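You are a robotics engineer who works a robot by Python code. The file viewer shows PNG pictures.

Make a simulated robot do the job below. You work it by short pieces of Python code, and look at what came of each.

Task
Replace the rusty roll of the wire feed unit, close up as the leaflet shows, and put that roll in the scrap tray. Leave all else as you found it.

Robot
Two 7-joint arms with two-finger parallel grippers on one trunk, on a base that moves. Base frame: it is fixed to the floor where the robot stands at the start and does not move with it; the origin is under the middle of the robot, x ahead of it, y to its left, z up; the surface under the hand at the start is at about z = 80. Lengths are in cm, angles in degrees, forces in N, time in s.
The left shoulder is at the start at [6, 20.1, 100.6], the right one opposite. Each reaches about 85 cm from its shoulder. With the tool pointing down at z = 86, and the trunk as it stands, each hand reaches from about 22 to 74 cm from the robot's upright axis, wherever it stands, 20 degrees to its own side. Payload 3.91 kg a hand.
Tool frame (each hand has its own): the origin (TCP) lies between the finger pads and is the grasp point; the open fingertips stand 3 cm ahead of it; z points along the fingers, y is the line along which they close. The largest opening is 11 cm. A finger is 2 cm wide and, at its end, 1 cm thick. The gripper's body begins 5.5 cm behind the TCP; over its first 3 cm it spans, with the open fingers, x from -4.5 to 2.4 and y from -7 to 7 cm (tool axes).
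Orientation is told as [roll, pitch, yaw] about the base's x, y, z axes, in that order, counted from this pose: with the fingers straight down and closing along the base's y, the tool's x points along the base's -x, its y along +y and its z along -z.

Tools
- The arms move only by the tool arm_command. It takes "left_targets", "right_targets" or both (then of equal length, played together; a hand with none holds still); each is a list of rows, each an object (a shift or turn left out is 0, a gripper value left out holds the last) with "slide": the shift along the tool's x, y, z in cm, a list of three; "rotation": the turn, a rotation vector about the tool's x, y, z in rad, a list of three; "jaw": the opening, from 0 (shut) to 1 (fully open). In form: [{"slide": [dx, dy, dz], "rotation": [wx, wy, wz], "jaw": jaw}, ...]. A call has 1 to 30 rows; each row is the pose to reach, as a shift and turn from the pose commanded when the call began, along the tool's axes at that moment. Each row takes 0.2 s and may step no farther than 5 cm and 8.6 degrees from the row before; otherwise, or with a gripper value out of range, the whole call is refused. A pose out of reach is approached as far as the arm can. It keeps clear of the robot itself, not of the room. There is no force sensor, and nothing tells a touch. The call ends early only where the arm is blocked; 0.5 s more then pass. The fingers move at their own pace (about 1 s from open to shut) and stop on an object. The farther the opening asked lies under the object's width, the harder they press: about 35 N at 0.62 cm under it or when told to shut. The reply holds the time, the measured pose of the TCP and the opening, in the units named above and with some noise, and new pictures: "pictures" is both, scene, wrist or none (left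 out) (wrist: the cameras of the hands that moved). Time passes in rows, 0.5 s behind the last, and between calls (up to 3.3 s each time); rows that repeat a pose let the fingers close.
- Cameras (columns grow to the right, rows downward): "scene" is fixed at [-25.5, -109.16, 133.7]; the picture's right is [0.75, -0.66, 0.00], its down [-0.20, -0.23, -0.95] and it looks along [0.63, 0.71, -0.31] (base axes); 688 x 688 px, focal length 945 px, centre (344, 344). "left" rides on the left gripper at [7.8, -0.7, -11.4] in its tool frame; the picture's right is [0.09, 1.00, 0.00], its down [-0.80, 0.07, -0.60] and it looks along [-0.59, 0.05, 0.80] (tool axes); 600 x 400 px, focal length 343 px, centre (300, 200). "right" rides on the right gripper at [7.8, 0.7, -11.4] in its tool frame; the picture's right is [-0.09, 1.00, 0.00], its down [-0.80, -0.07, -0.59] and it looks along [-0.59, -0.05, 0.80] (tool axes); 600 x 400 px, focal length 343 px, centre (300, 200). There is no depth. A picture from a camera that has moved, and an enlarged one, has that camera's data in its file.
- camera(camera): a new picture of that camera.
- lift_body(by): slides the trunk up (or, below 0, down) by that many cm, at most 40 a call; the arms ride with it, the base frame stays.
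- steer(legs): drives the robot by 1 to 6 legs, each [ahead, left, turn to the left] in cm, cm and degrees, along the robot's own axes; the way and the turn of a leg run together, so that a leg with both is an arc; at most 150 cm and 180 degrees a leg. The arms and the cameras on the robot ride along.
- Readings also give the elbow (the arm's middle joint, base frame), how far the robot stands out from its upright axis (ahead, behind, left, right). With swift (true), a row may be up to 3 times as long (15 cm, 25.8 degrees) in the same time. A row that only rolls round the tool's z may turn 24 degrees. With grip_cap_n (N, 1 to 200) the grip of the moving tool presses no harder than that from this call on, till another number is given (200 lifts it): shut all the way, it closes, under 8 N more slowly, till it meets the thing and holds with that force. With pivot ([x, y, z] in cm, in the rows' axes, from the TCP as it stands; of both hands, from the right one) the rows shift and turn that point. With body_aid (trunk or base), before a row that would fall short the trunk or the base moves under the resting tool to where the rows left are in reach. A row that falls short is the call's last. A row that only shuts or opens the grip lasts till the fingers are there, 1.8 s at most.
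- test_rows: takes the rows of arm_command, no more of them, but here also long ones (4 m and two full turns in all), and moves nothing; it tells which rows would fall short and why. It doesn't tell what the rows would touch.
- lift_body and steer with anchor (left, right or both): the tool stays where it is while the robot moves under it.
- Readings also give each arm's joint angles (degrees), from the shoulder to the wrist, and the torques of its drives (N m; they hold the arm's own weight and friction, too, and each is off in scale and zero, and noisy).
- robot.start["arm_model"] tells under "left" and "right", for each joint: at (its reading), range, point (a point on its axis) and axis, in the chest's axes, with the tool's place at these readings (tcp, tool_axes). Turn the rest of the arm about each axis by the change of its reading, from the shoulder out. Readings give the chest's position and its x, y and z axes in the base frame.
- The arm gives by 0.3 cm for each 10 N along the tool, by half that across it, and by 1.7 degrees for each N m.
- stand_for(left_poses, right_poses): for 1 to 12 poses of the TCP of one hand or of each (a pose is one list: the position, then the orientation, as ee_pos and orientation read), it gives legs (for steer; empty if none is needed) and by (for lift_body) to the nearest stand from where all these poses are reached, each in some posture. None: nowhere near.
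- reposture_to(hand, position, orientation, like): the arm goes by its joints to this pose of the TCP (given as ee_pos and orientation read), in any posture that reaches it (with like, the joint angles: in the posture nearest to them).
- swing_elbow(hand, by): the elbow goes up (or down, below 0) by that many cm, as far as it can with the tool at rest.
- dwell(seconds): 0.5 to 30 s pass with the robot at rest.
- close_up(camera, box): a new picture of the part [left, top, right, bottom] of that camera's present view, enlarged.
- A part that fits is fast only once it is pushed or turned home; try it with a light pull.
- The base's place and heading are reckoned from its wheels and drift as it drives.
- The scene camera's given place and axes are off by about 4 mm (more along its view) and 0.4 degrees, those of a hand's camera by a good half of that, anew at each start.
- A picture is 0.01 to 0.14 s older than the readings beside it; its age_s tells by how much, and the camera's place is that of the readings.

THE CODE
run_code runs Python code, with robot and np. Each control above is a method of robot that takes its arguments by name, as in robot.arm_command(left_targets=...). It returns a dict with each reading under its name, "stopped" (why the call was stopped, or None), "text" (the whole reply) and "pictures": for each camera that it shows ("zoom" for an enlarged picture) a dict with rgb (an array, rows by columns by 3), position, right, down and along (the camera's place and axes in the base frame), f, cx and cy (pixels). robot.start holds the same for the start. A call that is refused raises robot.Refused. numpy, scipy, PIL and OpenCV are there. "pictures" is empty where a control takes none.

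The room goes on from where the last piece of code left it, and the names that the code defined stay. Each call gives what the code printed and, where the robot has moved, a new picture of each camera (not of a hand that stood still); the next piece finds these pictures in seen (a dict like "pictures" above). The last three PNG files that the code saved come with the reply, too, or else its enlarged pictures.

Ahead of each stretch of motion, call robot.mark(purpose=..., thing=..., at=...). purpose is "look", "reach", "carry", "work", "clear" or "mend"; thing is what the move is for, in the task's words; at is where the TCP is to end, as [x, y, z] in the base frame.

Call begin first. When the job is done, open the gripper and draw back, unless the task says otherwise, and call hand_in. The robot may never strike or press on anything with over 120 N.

Request:
begin()

```text
The code runs in /workdir/runs/start0.
t: 0.0
left_ee_pos: [45.01, 17.91, 110.5]
left_orientation: [0.0, 0.1, 0.0]
left_grip_width: 10.98
left_joint angles: [-17.6, 17.1, 0.4, 81.0, -19.2, 88.4, 19.7]
left_joint torques: [-4.52, -8.63, 2.33, -5.95, 0.12, -0.01, -0.13]
left_elbow: [15.66, 28.31, 131.93]
right_ee_pos: [41.54, -15.98, 115.6]
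right_orientation: [0.0, 0.1, 0.0]
right_grip_width: 10.99
right_joint angles: [-15.6, 13.3, 11.3, 78.2, -20.6, 97.6, 25.7]
right_joint torques: [-3.25, -8.1, 2.79, -6.22, -0.1, 0.08, 0.09]
right_elbow: [13.39, -29.24, 132.24]
trunk travel left (down, up): [-45.0, 14.0]
robot x, y, heading: [0.25, -0.07, 0.1]
stands out: [49.8, 28.7, 35.5, 37.0]
chest position: [0.1, 0.09, 100.49]
chest axes: [[1.0, 0.0, -0.0016], [0.0, 1.0, 0.0], [0.0016, 0.0, 1.0]]
at 0 s; pictures: scene, right, left
```

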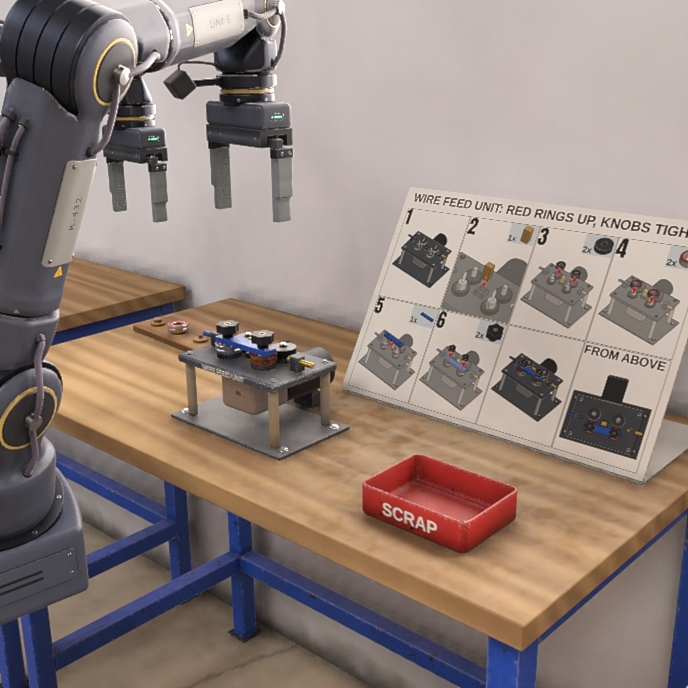

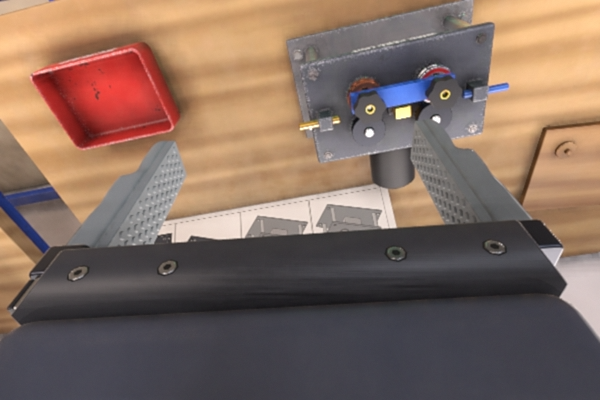

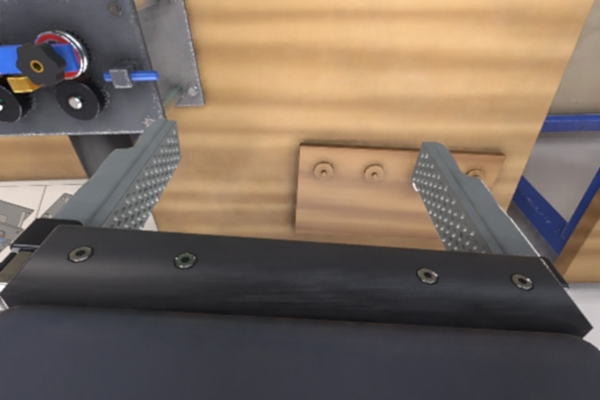

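```python
from PIL import Image
print(robot.start.keys())
print(robot.start['arm_model'])
def cu(cam, box, name):
    r = robot.close_up(camera=cam, box=box)
    p = r['pictures']['zoom']
    Image.fromarray(p['rgb']).save(name)
    print(name, p['rgb'].shape, {k:(np.round(v,4) if k!='rgb' else None) for k,v in p.items()})
    return p
z1=cu('scene',[340,170,688,500],'z1.png')
z2=cu('scene',[160,290,360,470],'z2.png')
z3=cu('right',[280,0,520,200],'z3.png')
```

```text
dict_keys(['stopped', 'text', 't', 'left_ee_pos', 'left_orientation', 'left_grip_width', 'left_joint angles', 'left_joint torques', 'left_elbow', 'right_ee_pos', 'right_orientation', 'right_grip_width', 'right_joint angles', 'right_joint torques', 'right_elbow', 'trunk travel left (down, up)', 'robot x, y, heading', 'stands out', 'chest position', 'chest axes', 'pictures', 'arm_model'])
{'left': {'at': [-17.6, 17.09, 0.44, 81.01, -19.18, 88.4, 19.66], 'range': [[-129.0, 129.0], [-84.0, 118.0], [-147.0, 147.0], [2.0, 152.0], [-164.0, 164.0], [-115.0, 115.0], [-172.0, 172.0]], 'point': [[5.86, 14.62, -15.09], [5.84, 20.14, 0.03], [8.66, 22.62, 9.45], [15.26, 28.4, 31.43], [24.65, 25.04, 31.17], [44.63, 17.91, 30.62], [44.64, 17.91, 23.62]], 'axis': [[-0.0015, 0.3429, 0.9394], [0.3028, 0.8954, -0.3264], [-0.2786, -0.2443, -0.9288], [0.3098, 0.8926, -0.3277], [-0.9415, 0.3362, 0.0258], [0.3363, 0.9417, 0.0008], [-0.0023, 0.0, 1.0]], 'slides': [False, False, False, False, False, False, False], 'tcp': [44.68, 17.91, 10.12], 'tool_axes': [[-1.0, 0.0, -0.0023], [0.0, 1.0, 0.0], [0.0023, 0.0, -1.0]]}, 'right': {'at': [-15.63, 13.34, 11.31, 78.22, -20.59, 97.59, 25.75], 'range': [[-129.0, 129.0], [-84.0, 118.0], [-147.0, 147.0], [2.0, 152.0], [-164.0, 164.0], [-115.0, 115.0], [-172.0, 172.0]], 'point': [[5.86, -14.62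, -15.09], [5.84, -20.14, 0.03], [8.08, -22.93, 9.52], [13.3, -29.45, 31.66], [22.21, -25.15, 33.0], [41.16, -16.03, 35.84], [41.17, -16.03, 28.84]], 'axis': [[0.0015, 0.3429, -0.9394], [-0.27, 0.9046, 0.3298], [0.2207, -0.2753, 0.9357], [-0.4486, 0.8232, 0.348], [0.8929, 0.4299, 0.1341], [-0.4337, 0.9011, -0.0007], [0.0022, 0.0003, -1.0]], 'slides': [False, False, False, False, False, False, False], 'tcp': [41.2, -16.03, 15.34], 'tool_axes': [[-1.0, 0.0008, -0.0022], [0.0008, 1.0, 0.0003], [0.0022, 0.0003, -1.0]]}}
z1.png (688, 688, 3) {'position': array([ -25.5 , -109.16,  133.7 ]), 'right': array([ 0.7513, -0.66  ,  0.    ]), 'down': array([-0.2046, -0.2329, -0.9507]), 'along': array([ 0.6275,  0.7142, -0.3101]), 'f': np.float64(1868.5), 'cx': np.float64(7.9), 'cy': np.float64(361.8), 'age_s': np.float64(0.117), 'rgb': None}
z2.png (688, 688, 3) {'position': array([ -25.5 , -109.16,  133.7 ]), 'right': array([ 0.7513, -0.66  ,  0.    ]), 'down': array([-0.2046, -0.2329, -0.9507]), 'along': array([ 0.6275,  0.7142, -0.3101]), 'f': np.float64(3251.3), 'cx': np.float64(633.0), 'cy': np.float64(220.2), 'age_s': np.float64(0.117), 'rgb': None}
z3.png (400, 600, 3) {'position': array([ 33.85, -15.29, 127.12]), 'right': array([ 8.810e-02,  9.961e-01, -2.000e-04]), 'down': array([ 0.8008, -0.0707,  0.5948]), 'along': array([ 0.5925, -0.0526, -0.8038]), 'f': np.float64(686.2), 'cx': np.float64(100.0), 'cy': np.float64(400.0), 'age_s': np.float64(0.044), 'rgb': None}
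at 0 s; pictures: z1.png, z2.png, z3.png
```

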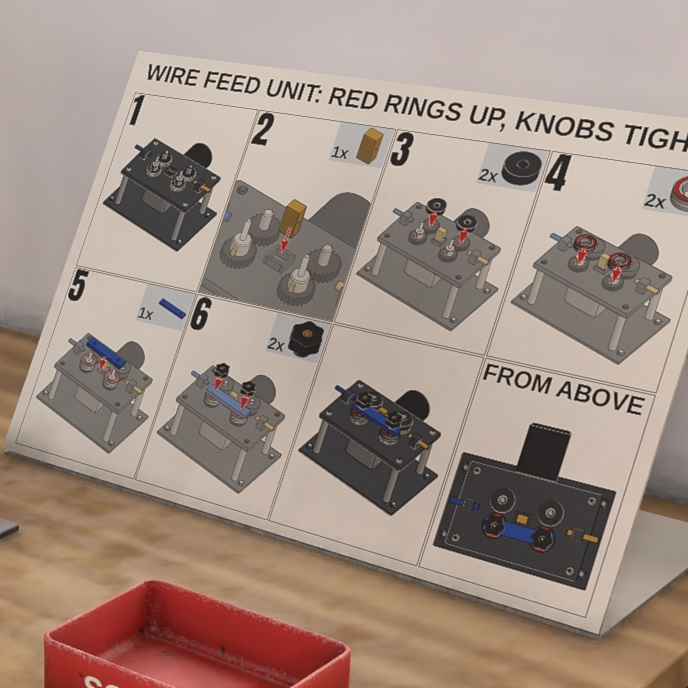

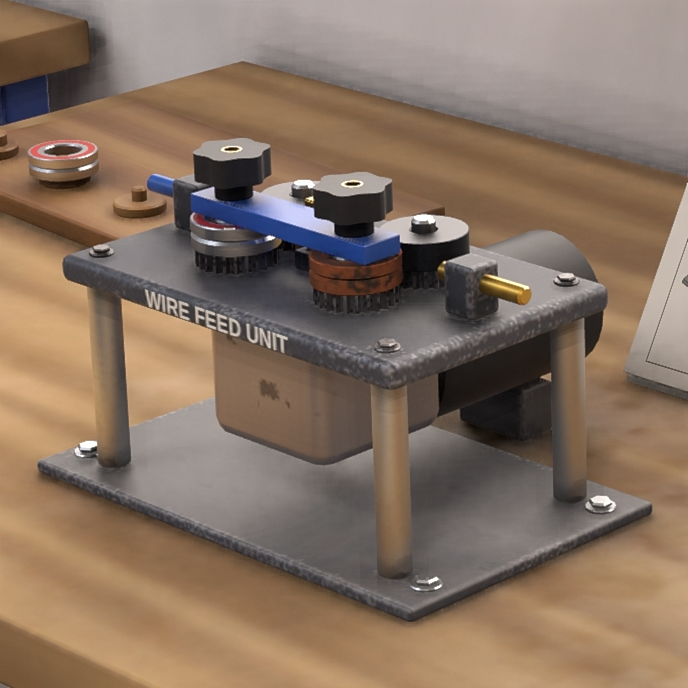

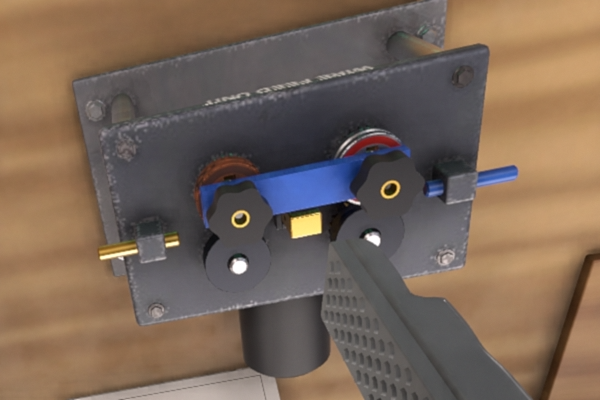

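```python
z1=cu('scene',[430,200,560,330],'z1.png')
z2=cu('scene',[570,210,688,350],'z2.png')
z3=cu('scene',[350,290,510,420],'z3.png')
```

```text
z1.png (688, 688, 3) {'position': array([ -25.5 , -109.16,  133.7 ]), 'right': array([ 0.7513, -0.66  ,  0.    ]), 'down': array([-0.2046, -0.2329, -0.9507]), 'along': array([ 0.6275,  0.7142, -0.3101]), 'f': np.float64(5001.9), 'cx': np.float64(-455.1), 'cy': np.float64(762.1), 'age_s': np.float64(0.117), 'rgb': None}
z2.png (688, 688, 3) {'position': array([ -25.5 , -109.16,  133.7 ]), 'right': array([ 0.7513, -0.66  ,  0.    ]), 'down': array([-0.2046, -0.2329, -0.9507]), 'along': array([ 0.6275,  0.7142, -0.3101]), 'f': np.float64(4644.6), 'cx': np.float64(-1002.5), 'cy': np.float64(658.5), 'age_s': np.float64(0.117), 'rgb': None}
z3.png (688, 688, 3) {'position': array([ -25.5 , -109.16,  133.7 ]), 'right': array([ 0.7513, -0.66  ,  0.    ]), 'down': array([-0.2046, -0.2329, -0.9507]), 'along': array([ 0.6275,  0.7142, -0.3101]), 'f': np.float64(4064.1), 'cx': np.float64(-25.8), 'cy': np.float64(296.7), 'age_s': np.float64(0.117), 'rgb': None}
at 0 s; pictures: z1.png, z2.png, z3.png
```

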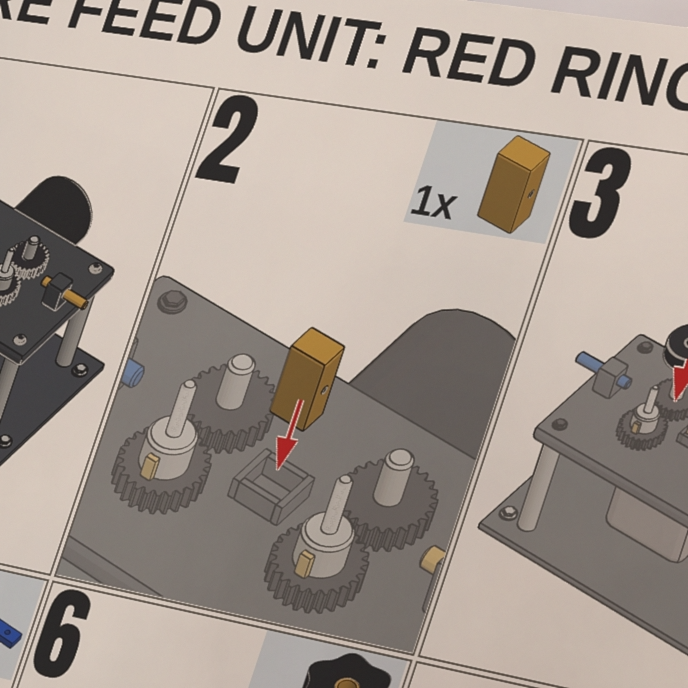

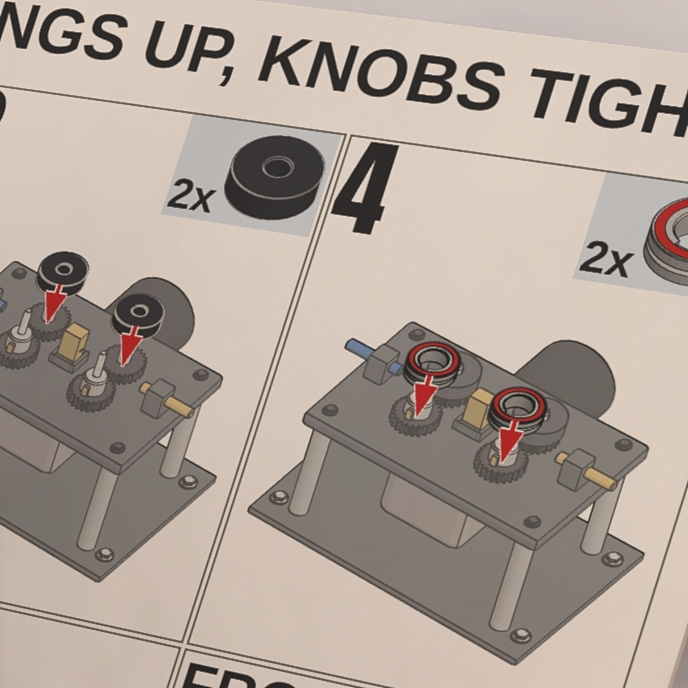

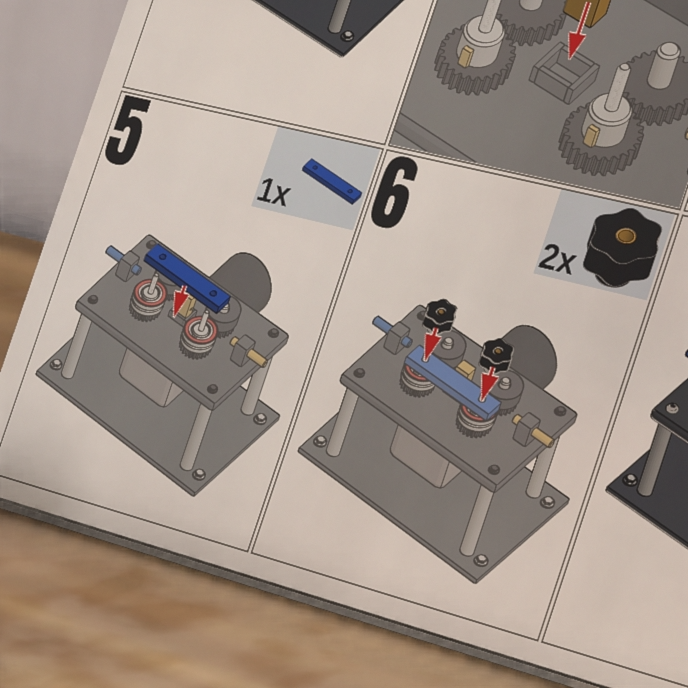

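```python
z1=cu('scene',[120,280,240,400],'z1.png')
z2=cu('scene',[200,300,315,415],'z2.png')
z3=cu('scene',[490,330,670,480],'z3.png')
```

```text
z1.png (688, 688, 3) {'position': array([ -25.5 , -109.16,  133.7 ]), 'right': array([ 0.7513, -0.66  ,  0.    ]), 'down': array([-0.2046, -0.2329, -0.9507]), 'along': array([ 0.6275,  0.7142, -0.3101]), 'f': np.float64(5418.8), 'cx': np.float64(1284.3), 'cy': np.float64(366.9), 'age_s': np.float64(0.117), 'rgb': None}
z2.png (688, 688, 3) {'position': array([ -25.5 , -109.16,  133.7 ]), 'right': array([ 0.7513, -0.66  ,  0.    ]), 'down': array([-0.2046, -0.2329, -0.9507]), 'along': array([ 0.6275,  0.7142, -0.3101]), 'f': np.float64(5654.4), 'cx': np.float64(861.5), 'cy': np.float64(263.2), 'age_s': np.float64(0.117), 'rgb': None}
z3.png (688, 688, 3) {'position': array([ -25.5 , -109.16,  133.7 ]), 'right': array([ 0.7513, -0.66  ,  0.    ]), 'down': array([-0.2046, -0.2329, -0.9507]), 'along': array([ 0.6275,  0.7142, -0.3101]), 'f': np.float64(3612.5), 'cx': np.float64(-558.0), 'cy': np.float64(110.8), 'age_s': np.float64(0.117), 'rgb': None}
at 0 s; pictures: z1.png, z2.png, z3.png
```

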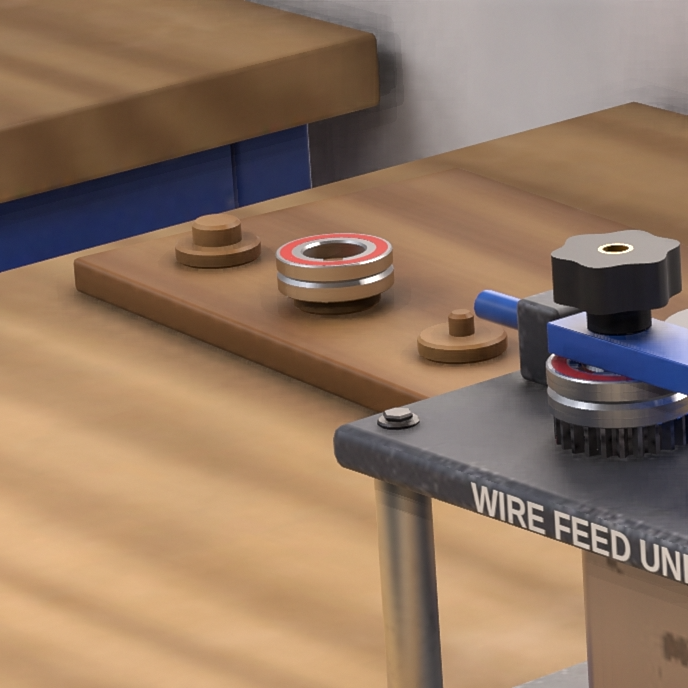

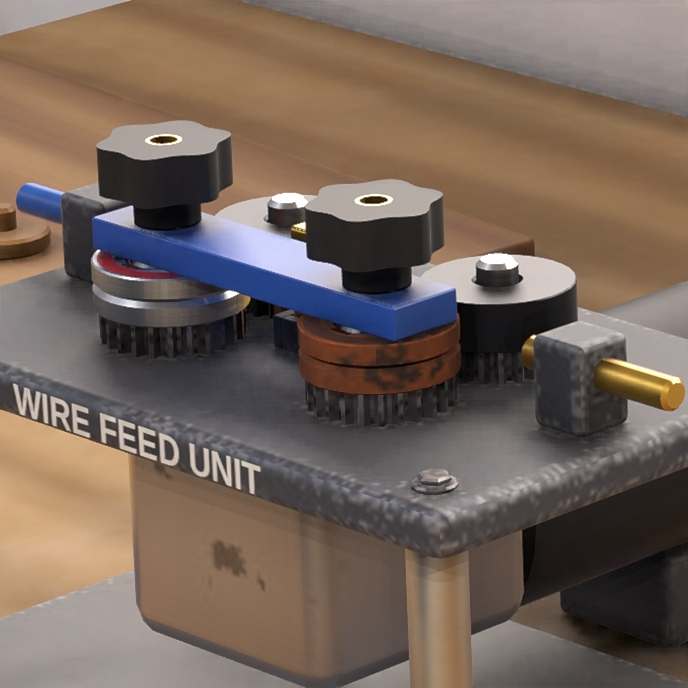

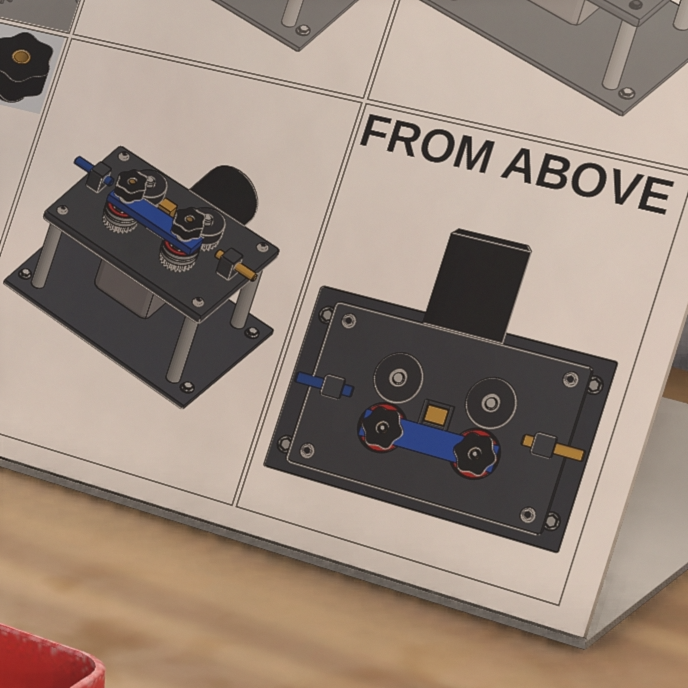

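```python
z1=cu('left',[0,0,210,140],'z1.png')
z2=cu('left',[280,110,520,270],'z2.png')
z3=cu('right',[330,50,480,150],'z3.png')
```

```text
z1.png (400, 600, 3) {'position': array([ 37.37,  17.36, 121.91]), 'right': array([-0.0875,  0.9961, -0.001 ]), 'down': array([0.8021, 0.0711, 0.5928]), 'along': array([ 0.5906,  0.0511, -0.8054]), 'f': np.float64(980.3), 'cx': np.float64(857.1), 'cy': np.float64(571.4), 'age_s': np.float64(0.034), 'rgb': None}
z2.png (400, 600, 3) {'position': array([ 37.37,  17.36, 121.91]), 'right': array([-0.0875,  0.9961, -0.001 ]), 'down': array([0.8021, 0.0711, 0.5928]), 'along': array([ 0.5906,  0.0511, -0.8054]), 'f': np.float64(857.8), 'cx': np.float64(50.0), 'cy': np.float64(225.0), 'age_s': np.float64(0.034), 'rgb': None}
z3.png (400, 600, 3) {'position': array([ 33.85, -15.29, 127.12]), 'right': array([ 8.810e-02,  9.961e-01, -2.000e-04]), 'down': array([ 0.8008, -0.0707,  0.5948]), 'along': array([ 0.5925, -0.0526, -0.8038]), 'f': np.float64(1372.5), 'cx': np.float64(-120.0), 'cy': np.float64(600.0), 'age_s': np.float64(0.044), 'rgb': None}
at 0 s; pictures: z1.png, z2.png, z3.png
```

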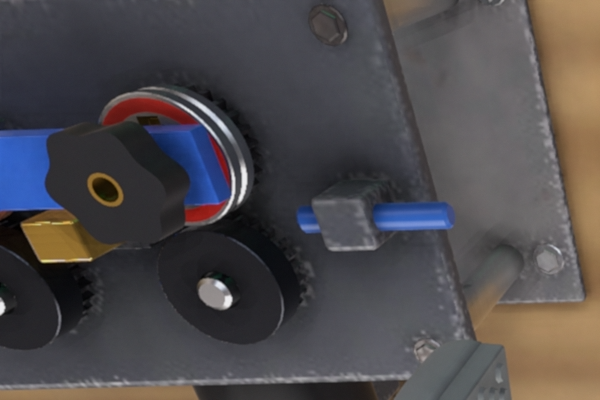

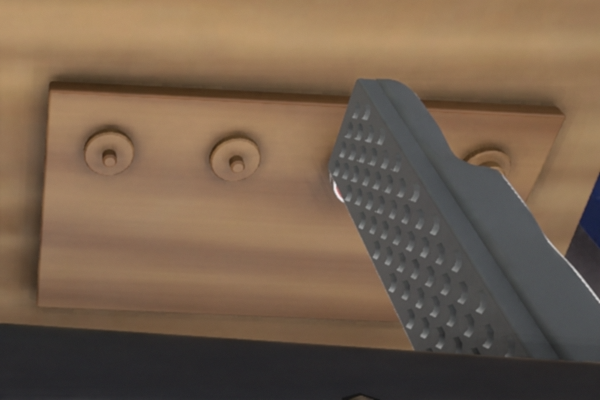

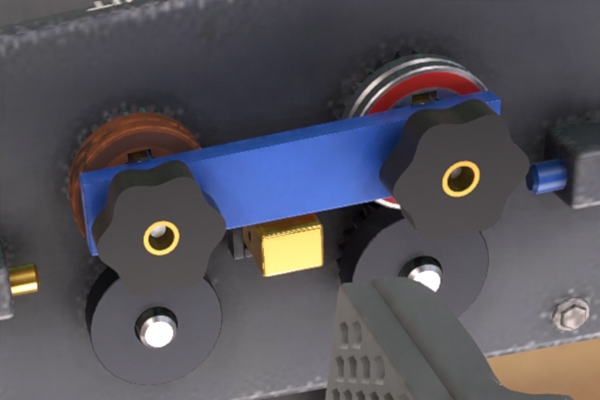

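```python
from scipy.spatial.transform import Rotation as Rot
import cv2
np.set_printoptions(precision=3, suppress=True)
def ray(p,u,v):
    d = np.array(p['along'])+np.array(p['right'])*(u-p['cx'])/p['f']+np.array(p['down'])*(v-p['cy'])/p['f']
    return np.array(p['position'],float), d/np.linalg.norm(d)
def tri(*obs):
    A=np.zeros((3,3));b=np.zeros(3);rs=[ray(*o) for o in obs]
    for o,d in rs:
        M=np.eye(3)-np.outer(d,d);A+=M;b+=M@o
    x=np.linalg.solve(A,b)
    return x,[round(float(np.linalg.norm(np.cross(x-o,d))),2) for o,d in rs]
def atz(p,u,v,z):
    o,d=ray(p,u,v); return o+d*(z-o[2])/d[2]
def proj(p,X):
    x=np.array(X,float)-np.array(p['position']); a=x@np.array(p['along'])
    return np.array([p['cx']+p['f']*(x@np.array(p['right']))/a, p['cy']+p['f']*(x@np.array(p['down']))/a])
def zoomq(cam,box):
    return robot.close_up(camera=cam, box=box)['pictures']['zoom']
S=zoomq('scene',[200,300,315,415]); Rr=zoomq('right',[330,50,480,150]); L=zoomq('left',[0,0,210,140])
print('Lknob',tri((S,163,139),(Rr,461,179),(L,104,189)))
print('Lknob RL',tri((Rr,461,179),(L,104,189)))
print('Rknob',tri((S,373,200),(Rr,161,238)))
print('pR',tri((S,497,261),(Rr,157,333)))
print('pL',tri((S,289,200),(Rr,425,278),(L,213,293)))
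print('pL RL',tri((Rr,425,278),(L,213,293)))
print('bar corner front right top',tri((S,395,310),(Rr,80,173)))
S2=zoomq('scene',[120,280,240,400]); L2=zoomq('left',[280,110,520,270])
print('peg small 2', tri((S2,461,313),(L2,236,165)))
print('board corner', tri((S2,77,259),(L2,564,114)))
for nm,uv in [('peg1',(109,158)),('peg2',(236,165))]:
    print(nm, atz(L2,*uv,82.5))
print(atz(S2,335,249,83.0), atz(S2,217,221,82.5))
```

```text
Lknob (array([46.456, -2.266, 94.863]), [0.23, 0.23, 0.21])
Lknob RL (array([46.555, -2.337, 94.419]), [0.03, 0.03])
Rknob (array([47.133, -9.645, 95.186]), [0.01, 0.01])
pR (array([50.867, -9.266, 92.812]), [0.06, 0.06])
pL (array([50.198, -1.823, 92.415]), [0.3, 0.26, 0.24])
pL RL (array([50.298, -1.863, 91.897]), [0.03, 0.03])
bar corner front right top (array([ 46.207, -11.423,  93.164]), [0.14, 0.14])
peg small 2 (array([61.621, 29.44 , 82.607]), [0.31, 0.31])
board corner (array([57.648, 46.618, 81.325]), [0.32, 0.32])
peg1 [61.519 22.637 82.5  ]
peg2 [61.354 29.555 82.5  ]
[62.149 37.097 83.   ] [61.788 43.893 82.5  ]
at 0 s; pictures: 016_zoom.png, 017_zoom.png, 018_zoom.png
```

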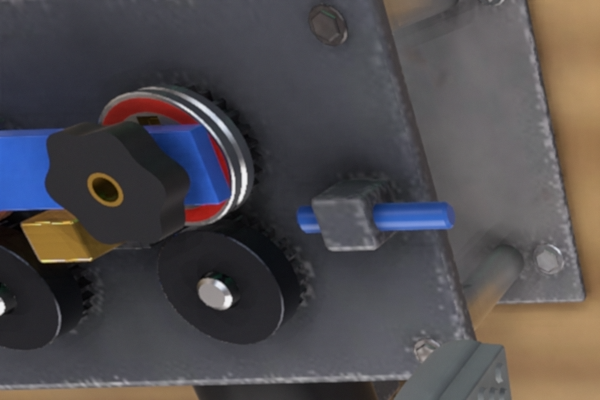

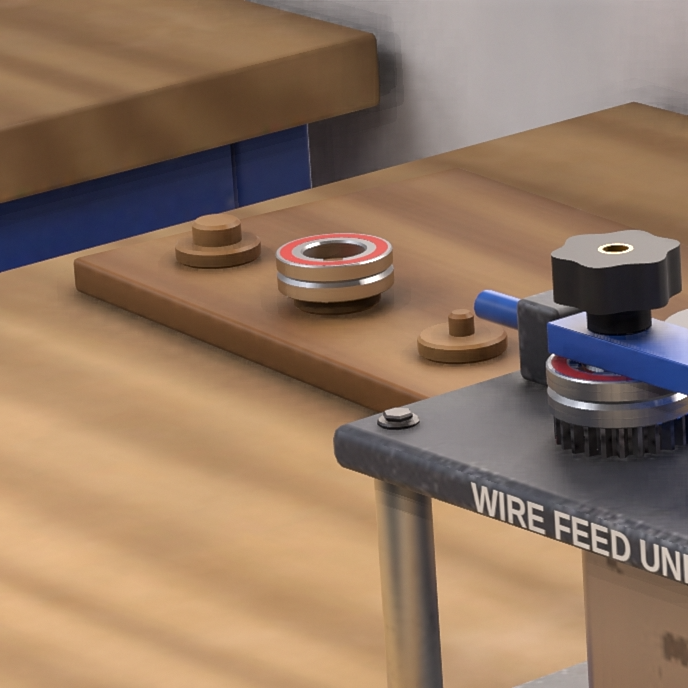

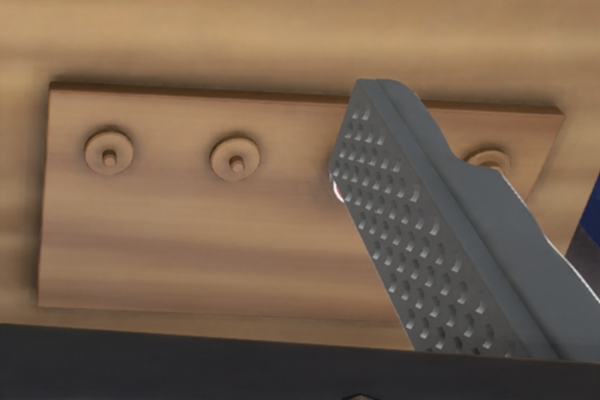

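```python
P0=robot.start['pictures']
Sc=P0['scene']
for nm,uv,z in [('base FL',(171,416),80.4),('base FR',(280,458),80.4),('base BR',(350,427),80.4),('leaf BL',(343,391),80),('leaf BR',(643,484),80),('table corner FR',(524,626),80),('table BL',(232,298),80),('table front',(60,416),80),('tray bot FR',(462,553),80),('tray bot FL',(364,513),80),('tray BR',(516,520),80)]:
    print(nm, atz(Sc,*uv,z))
R0=P0['right'];L0=P0['left']
print('tray rim', tri((Sc,465,523),(R0,30,75)), tri((Sc,362,482),(R0,145,41)), tri((Sc,416,454),(R0,180,120)), tri((Sc,519,488),(R0,79,150)))
def ortho(p,z,x0,x1,y0,y1,s):
    # image: up = +x, left = +y
    xs=np.arange(x1,x0,-1/s); ys=np.arange(y1,y0,-1/s)
    X,Y=np.meshgrid(xs,ys,indexing='ij')
    D=np.stack([X,Y,np.full_like(X,z)],-1)-np.array(p['position'])
    a=D@np.array(p['along'])
    u=p['cx']+p['f']*(D@np.array(p['right']))/a; v=p['cy']+p['f']*(D@np.array(p['down']))/a
    return cv2.remap(p['rgb'],(u-0.5).astype(np.float32),(v-0.5).astype(np.float32),cv2.INTER_CUBIC)
def grid(im,x0,x1,y0,y1,s,step=1):
    im=im.copy()
    for x in np.arange(np.ceil(x0/step)*step,x1,step):
        r=int(round((x1-x)*s)); 
        if r<im.shape[0]:
            im[r,::4]=(0,255,0); cv2.putText(im,'%g'%round(x,2),(2,r-2),0,0.35,(255,255,0),1)
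    for y in np.arange(np.ceil(y0/step)*step,y1,step):
        c=int(round((y1-y)*s)); 
        if c<im.shape[1]:
            im[::4,c]=(0,255,0); cv2.putText(im,'%g'%round(y,2),(c+2,10),0,0.35,(255,255,0),1)
    return im
def og(p,z,x0,x1,y0,y1,s,name,step=1):
    Image.fromarray(grid(ortho(p,z,x0,x1,y0,y1,s),x0,x1,y0,y1,s,step)).save(name)
og(R0,80,25,75,-60,25,12,'o1.png',5)
og(Rr,94.6,43,52,-14,1,65,'o2.png',1)
Rm=zoomq('right',[280,0,520,200])
og(Rm,91,40,56,-18,5,45,'o3.png',1)
```

```text
base FL [40.6    4.716 80.4  ]
base FR [ 43.757 -17.461  80.4  ]
base BR [ 57.688 -15.781  80.4  ]
leaf BL [67.14  -3.479 80.   ]
leaf BR [ 73.924 -53.082  80.   ]
table corner FR [ 38.67  -62.222  80.   ]
table BL [86.128 54.437 80.   ]
table front [28.709 16.452 80.   ]
tray bot FR [ 44.271 -49.273  80.   ]
tray bot FL [ 42.373 -35.496  80.   ]
tray BR [ 54.545 -48.452  80.   ]
tray rim (array([ 43.788, -49.742,  83.939]), [0.17, 0.17]) (array([ 41.807, -34.707,  83.625]), [0.75, 0.75]) (array([ 51.935, -33.58 ,  83.613]), [0.82, 0.82]) (array([ 54.328, -48.548,  84.08 ]), [0.23, 0.23])
at 0 s; pictures: o1.png, o2.png, o3.png
```

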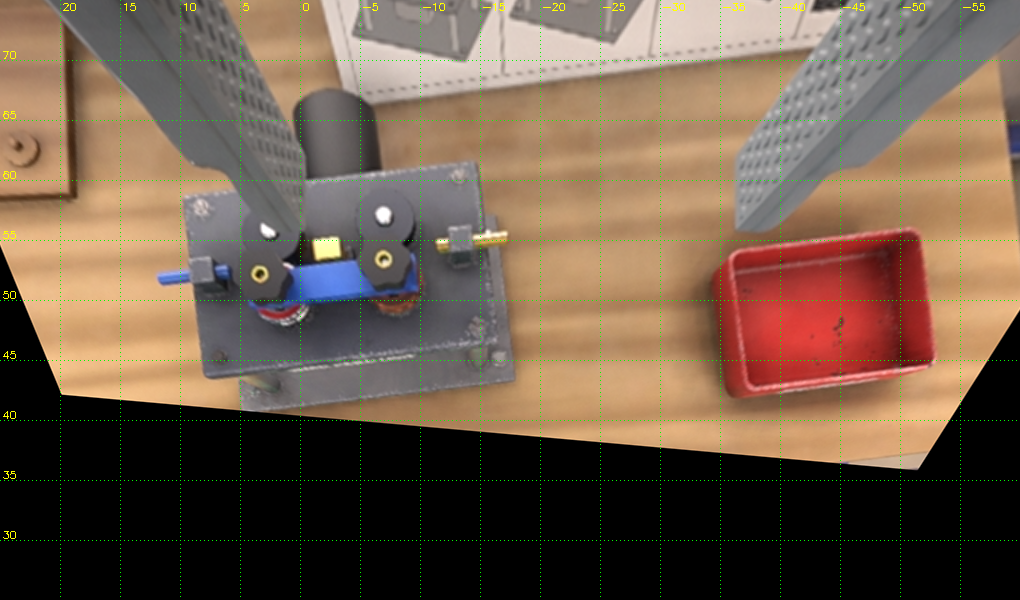

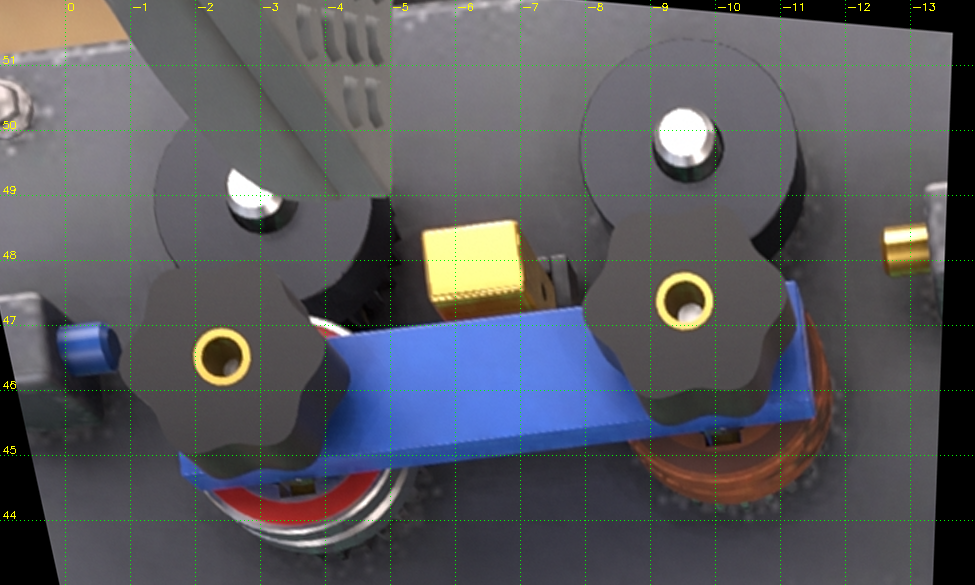

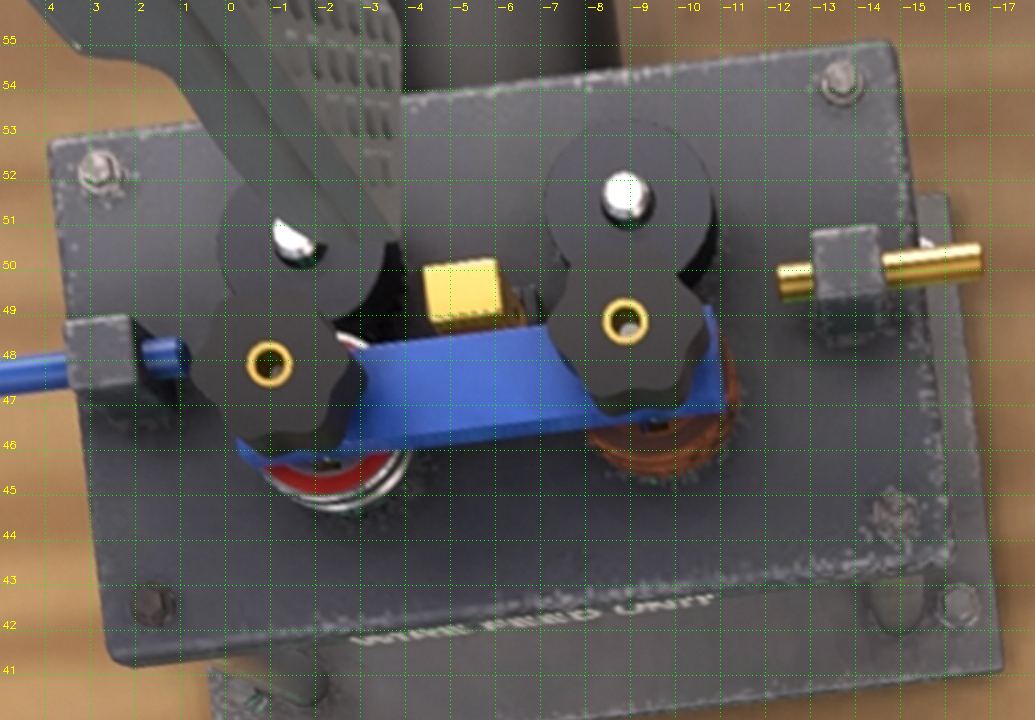

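```python
Rbase=np.diag([-1.,1,-1])
def Rm_(rpy): return Rot.from_euler('xyz',rpy,degrees=True).as_matrix()@Rbase
def Ryaw(y): return Rm_([0,0,y])
st=robot.start
CMD={h:dict(p=np.array(st[h+'_ee_pos'],float),rpy=np.array([0,0.1,0.]),jaw=1.0) for h in('left','right')}
LAST={'r':st}
LOG=[]
def mkrows(h,poses):
    c=CMD[h];R0=Rm_(c['rpy']);rows=[]
    for p,rpy,j in poses:
        rv=Rot.from_matrix(R0.T@Rm_(rpy)).as_rotvec()
        rows.append(dict(slide=[float(x) for x in R0.T@(np.array(p)-c['p'])],rotation=[float(x) for x in rv],jaw=float(np.clip(j,0,1))))
    return rows
def path(h,wps,vmax=3.5,wmax=8.0,n=None,ease=True,rnd=0.0):
    """wps: list of (pos, yaw or rpy, width_cm or None); returns poses sampled smoothly"""
    c=CMD[h];K=[np.r_[c['p'],c['rpy'],c['jaw']]]
    for p,y,w in wps:
        rpy=K[-1][3:6] if y is None else (np.array([0,0,y],float) if np.isscalar(y) else np.array(y,float))
        K.append(np.r_[K[-1][:3] if p is None else p,rpy,K[-1][6] if w is None else w/11.])
    K=np.array(K,float)
    seg=np.array([max(np.linalg.norm(b[:3]-a[:3])/vmax,np.linalg.norm(b[3:6]-a[3:6])/wmax,1e-3) for a,b in zip(K[:-1],K[1:])])
    s=np.r_[0,np.cumsum(seg)];T=s[-1]
    fine=np.linspace(0,T,600);F=np.stack([np.interp(fine,s,K[:,i]) for i in range(7)],1)
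    if rnd>0:
        k=max(1,int(rnd/T*600));pad=np.r_[2*F[0]-F[k:0:-1],F,2*F[-1]-F[-2:-k-2:-1]]
        ker=np.ones(2*k+1)/(2*k+1);F=np.stack([np.convolve(pad[:,i],ker,'valid') for i in range(7)],1)
    if n is None: n=int(np.ceil(T))+(2 if ease and T>1.5 else 0)
    n=max(n,1)
    w=np.ones(n)
    if ease and n>=4: w[0]=w[-1]=0.35; w[1]=w[-2]=0.75
    u=np.cumsum(w)/w.sum()*T
    out=[]
    for x in u:
        q=np.array([np.interp(x,fine,F[:,i]) for i in range(7)]);out.append((q[:3],q[3:6],q[6]))
    out[-1]=(K[-1,:3],K[-1,3:6],K[-1,6])
    return out
def rep(r,hs=('left','right')):
    for h in hs:
        print(h,'pos',r[h+'_ee_pos'],'ori',r[h+'_orientation'],'w',r[h+'_grip_width'],'| cmd',CMD[h]['p'],CMD[h]['rpy'])
        print('   q',r[h+'_joint angles'],'tq',r[h+'_joint torques'])
    print('t',r['t'],'stopped',r['stopped'],'chest',r['chest position'])
def play(left=None,right=None,quiet=False,**kw):
    d={k:v for k,v in(('left',left),('right',right)) if v is not None}
    n=max(len(v) for v in d.values())
    d={k:list(v)+[v[-1]]*(n-len(v)) for k,v in d.items()}
    for i in range(0,n,30):
        args={h+'_targets':mkrows(h,v[i:i+30]) for h,v in d.items()}
        r=robot.arm_command(**args,**kw)
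        for h,v in d.items():
            p,rpy,j=v[i:i+30][-1];CMD[h]=dict(p=np.array(p,float),rpy=np.array(rpy,float),jaw=float(j))
        LAST['r']=r;LOG.append({k:v for k,v in r.items() if k!='pictures'})
        if r['stopped']: print('STOPPED',r['text']);break
    if not quiet: rep(r,list(d))
    return r
def test(h,poses):
    r=robot.test_rows(**{h+'_targets':mkrows(h,poses)});print(r['text'])
pp=path('right',[((47.35,-9.55,100.5),-86,5.0)])
print(len(pp))
test('right',pp+[((47.35,-9.55,96.5),(0,0,y),0.4) for y in range(-86,200,20)])
test('right',[((47.35,-9.55,96.5),(0,0,y),0.4) for y in range(0,-160,-10)])
```

```text
13
every row is in reach
every row is in reach
at 0 s; pictures: scene
```

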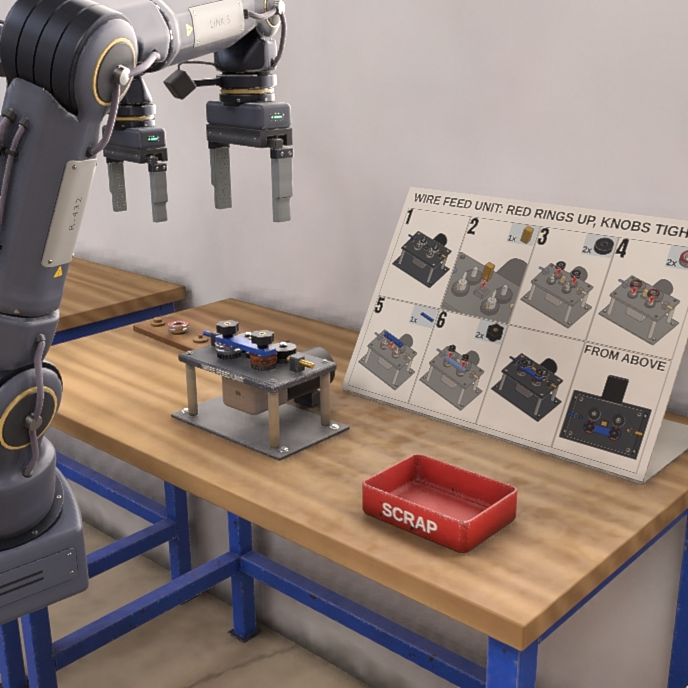

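```python
import io, contextlib
SN={}
def mosaic(cam,box,k=4):
    W,H=(688,688) if cam=='scene' else (600,400)
    tw,th=W/k,H/k
    l,t,r,b=box
    nx=int(np.ceil((r-l)/tw));ny=int(np.ceil((b-t)/th))
    l=int(max(0,min(l,W-nx*tw)));t=int(max(0,min(t,H-ny*th)))
    big=np.zeros((ny*H,nx*W,3),np.uint8);p0=None
    for j in range(ny):
        for i in range(nx):
            p=zoomq(cam,[l+i*tw,t+j*th,l+(i+1)*tw,t+(j+1)*th])
            big[j*H:(j+1)*H,i*W:(i+1)*W]=p['rgb']
            if p0 is None:p0=dict(p)
    p0['rgb']=big;p0['cam']=cam
    return p0
def snap(name,h,box,k=4):
    p=mosaic(h,box,k);r=LAST['r']
    if h!='scene':
        p['tcp']=np.array(r[h+'_ee_pos']);p['rpy']=np.array(r[h+'_orientation']);p['cmd']=dict(CMD[h])
    SN[name]=p;return p
def boxof(h,pts,m=15):
    p=robot.camera(camera=h)['pictures'][h]
    uv=np.array([proj(p,x) for x in pts]);return [uv[:,0].min()-m,uv[:,1].min()-m,uv[:,0].max()+m,uv[:,1].max()+m]
def save(p,name,sc=1):
    im=p['rgb'] if isinstance(p,dict) else p
    if sc!=1: im=cv2.resize(im,None,fx=sc,fy=sc,interpolation=cv2.INTER_AREA if sc<1 else cv2.INTER_CUBIC)
    Image.fromarray(im).save(name)
snap('R0','right',[280,0,520,200]);snap('L0','left',[0,0,210,140]);snap('L0b','left',[280,110,520,270]);snap('S0','scene',[150,290,322,462])
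robot.mark(purpose='reach',thing='right knob of the wire feed unit',at=[47.35,-9.55,96.5])
r=play(right=path('right',[((45.5,-11.5,105.5),-35,6.5)]))
UN=[(41,3,90),(43,-16,90),(55,-15,90),(53,4,90),(47,-9,95),(46,-2,95)]
p=snap('R1','right',boxof('right',UN,0));save(p,'a.png',0.6)
```

```text
right pos [45.47, -11.56, 105.73] ori [0.0, 0.1, -35.0] w 6.49 | cmd [ 45.5 -11.5 105.5] [  0.   0. -35.]
   q [-19.2, 22.7, 5.6, 85.9, -20.6, 80.6, 64.5] tq [-4.62, -9.66, 2.76, -6.29, -0.07, 0.14, 0.09]
t 2.5 stopped None chest [0.11, 0.1, 100.49]
at 3 s; pictures: scene, right, a.png
```

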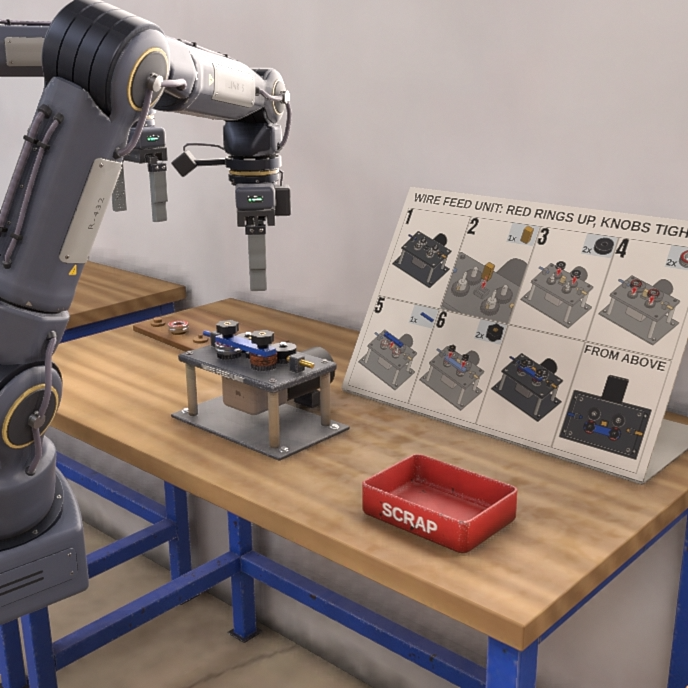

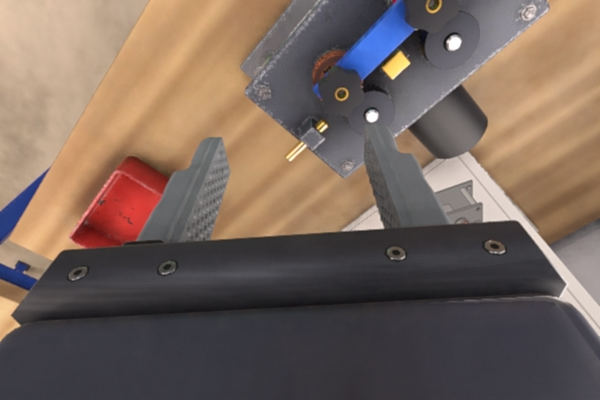

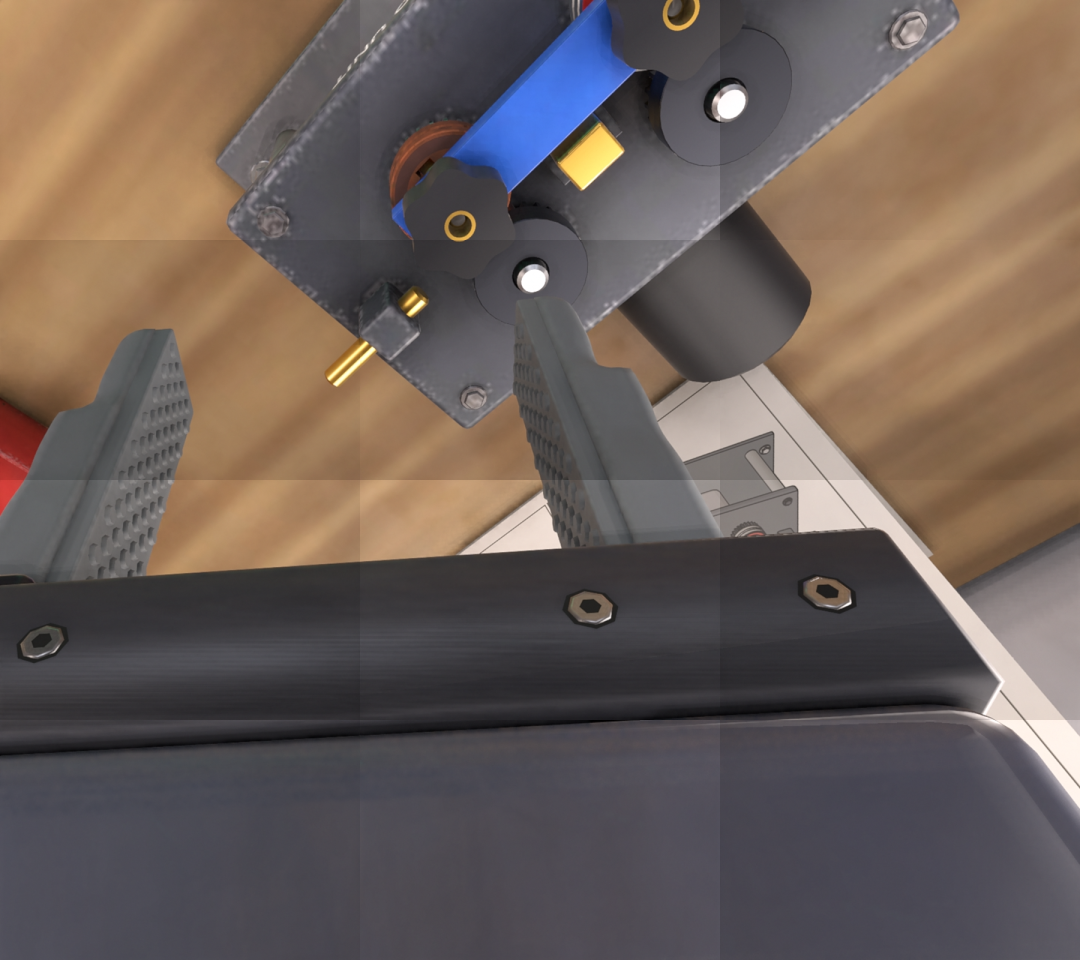

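```python
r=play(right=path('right',[((47.3,-9.55,99.5),-86,5.0)]))
p=snap('R2','right',[150,0,450,200]);save(p,'a.png',0.9)
s=snap('S2','scene',[190,240,304,354],6);save(s,'b.png')
```

```text
right pos [47.26, -9.72, 99.9] ori [0.2, -0.3, -86.2] w 5.0 | cmd [47.3  -9.55 99.5 ] [  0.   0. -86.]
   q [-25.7, 29.5, -5.0, 88.0, -17.5, 70.8, 114.4] tq [-4.34, -11.49, 2.07, -5.56, -0.09, 0.05, 0.09]
t 5.2 stopped None chest [0.12, 0.12, 100.49]
at 5 s; pictures: scene, right, a.png, b.png
```

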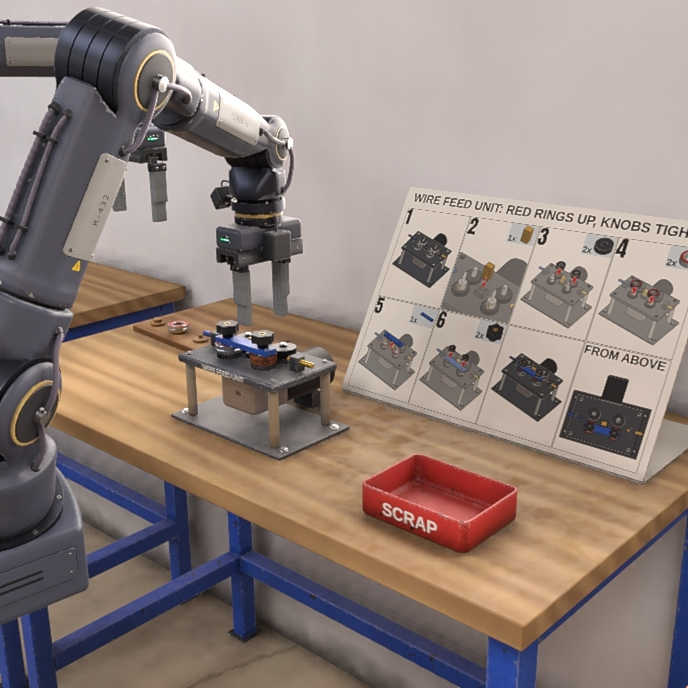

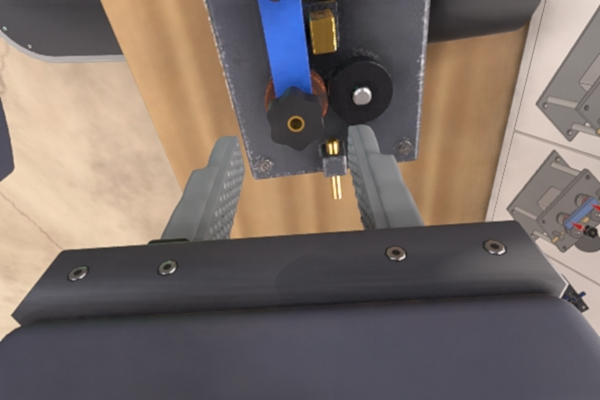

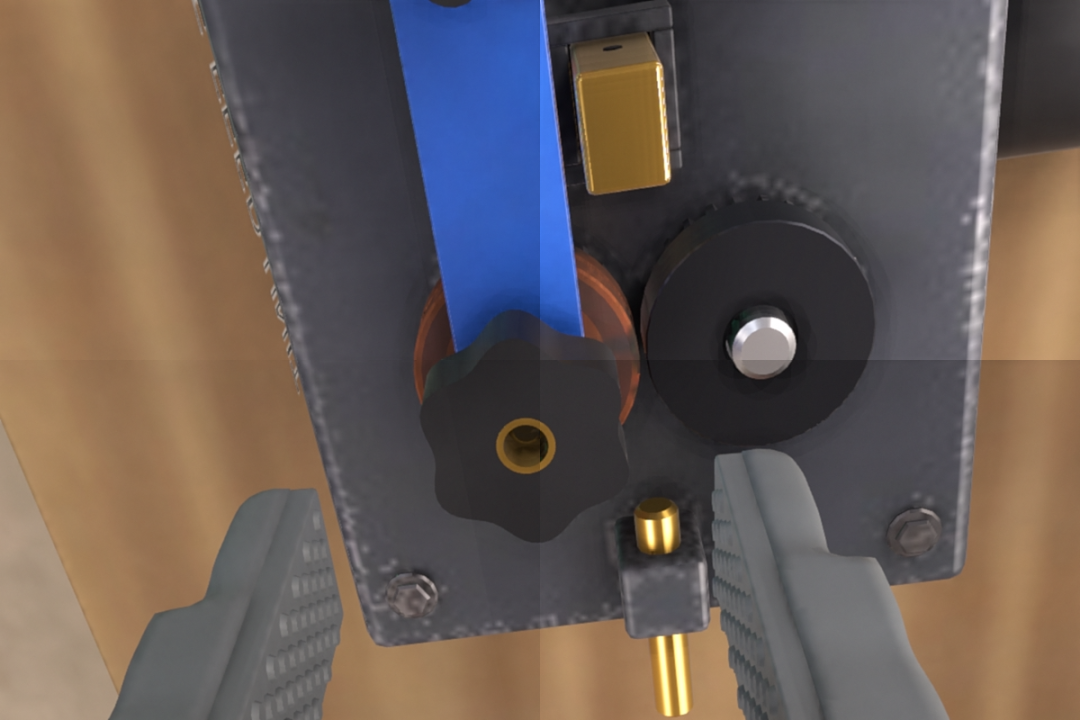

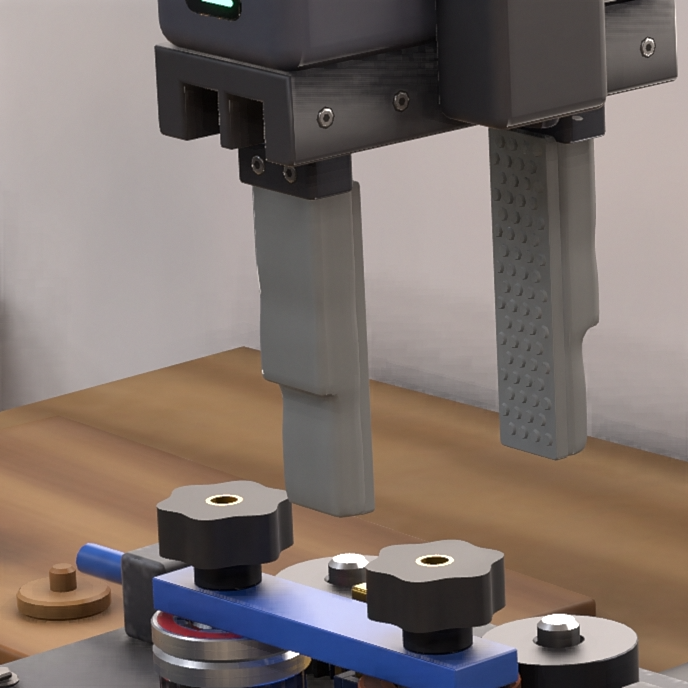

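```python
r=robot.camera(camera='right');print(r['text']);print(r.keys())
CAMT={'right':(np.array([7.8,0.7,-11.4])),'left':np.array([7.8,-0.7,-11.4])}
for k in ['R0','R1','R2']:
    p=SN[k];R=Rm_(p['rpy']);print(k,R.T@(np.array(p['position'])-p['tcp']),R.T@np.array(p['right']),R.T@np.array(p['down']),R.T@np.array(p['along']),p['f'],p['cx'],p['cy'])
for i in range(4):
    p=robot.camera(camera='right')['pictures']['right'];print(np.array(p['position']),np.array(p['along']))
save(SN['R0'],'a.png');save(SN['L0'],'b.png');save(SN['S0'],'c.png')
```

```text
taken
dict_keys(['stopped', 'text', 'taken', 'pictures'])
R0 [  7.71    0.69  -11.507] [-0.088  0.996  0.   ] [-0.8   -0.071 -0.596] [-0.594 -0.053  0.803] 1372.5 80.0 800.0
R1 [  7.843   0.468 -11.456] [-0.089  0.996 -0.001] [-0.801 -0.071 -0.595] [-0.593 -0.052  0.804] 1372.5 600.0 800.0
R2 [  7.793   0.712 -11.399] [-0.088  0.996  0.001] [-0.801 -0.07  -0.594] [-0.592 -0.053  0.804] 1372.5 600.0 800.0
[ 47.41  -1.84 111.26] [-0.01  -0.598 -0.801]
[ 47.41  -1.84 111.26] [-0.01  -0.598 -0.801]
[ 47.41  -1.84 111.26] [-0.01  -0.598 -0.801]
[ 47.41  -1.84 111.26] [-0.01  -0.598 -0.801]
at 5 s; pictures: a.png, b.png, c.png
```

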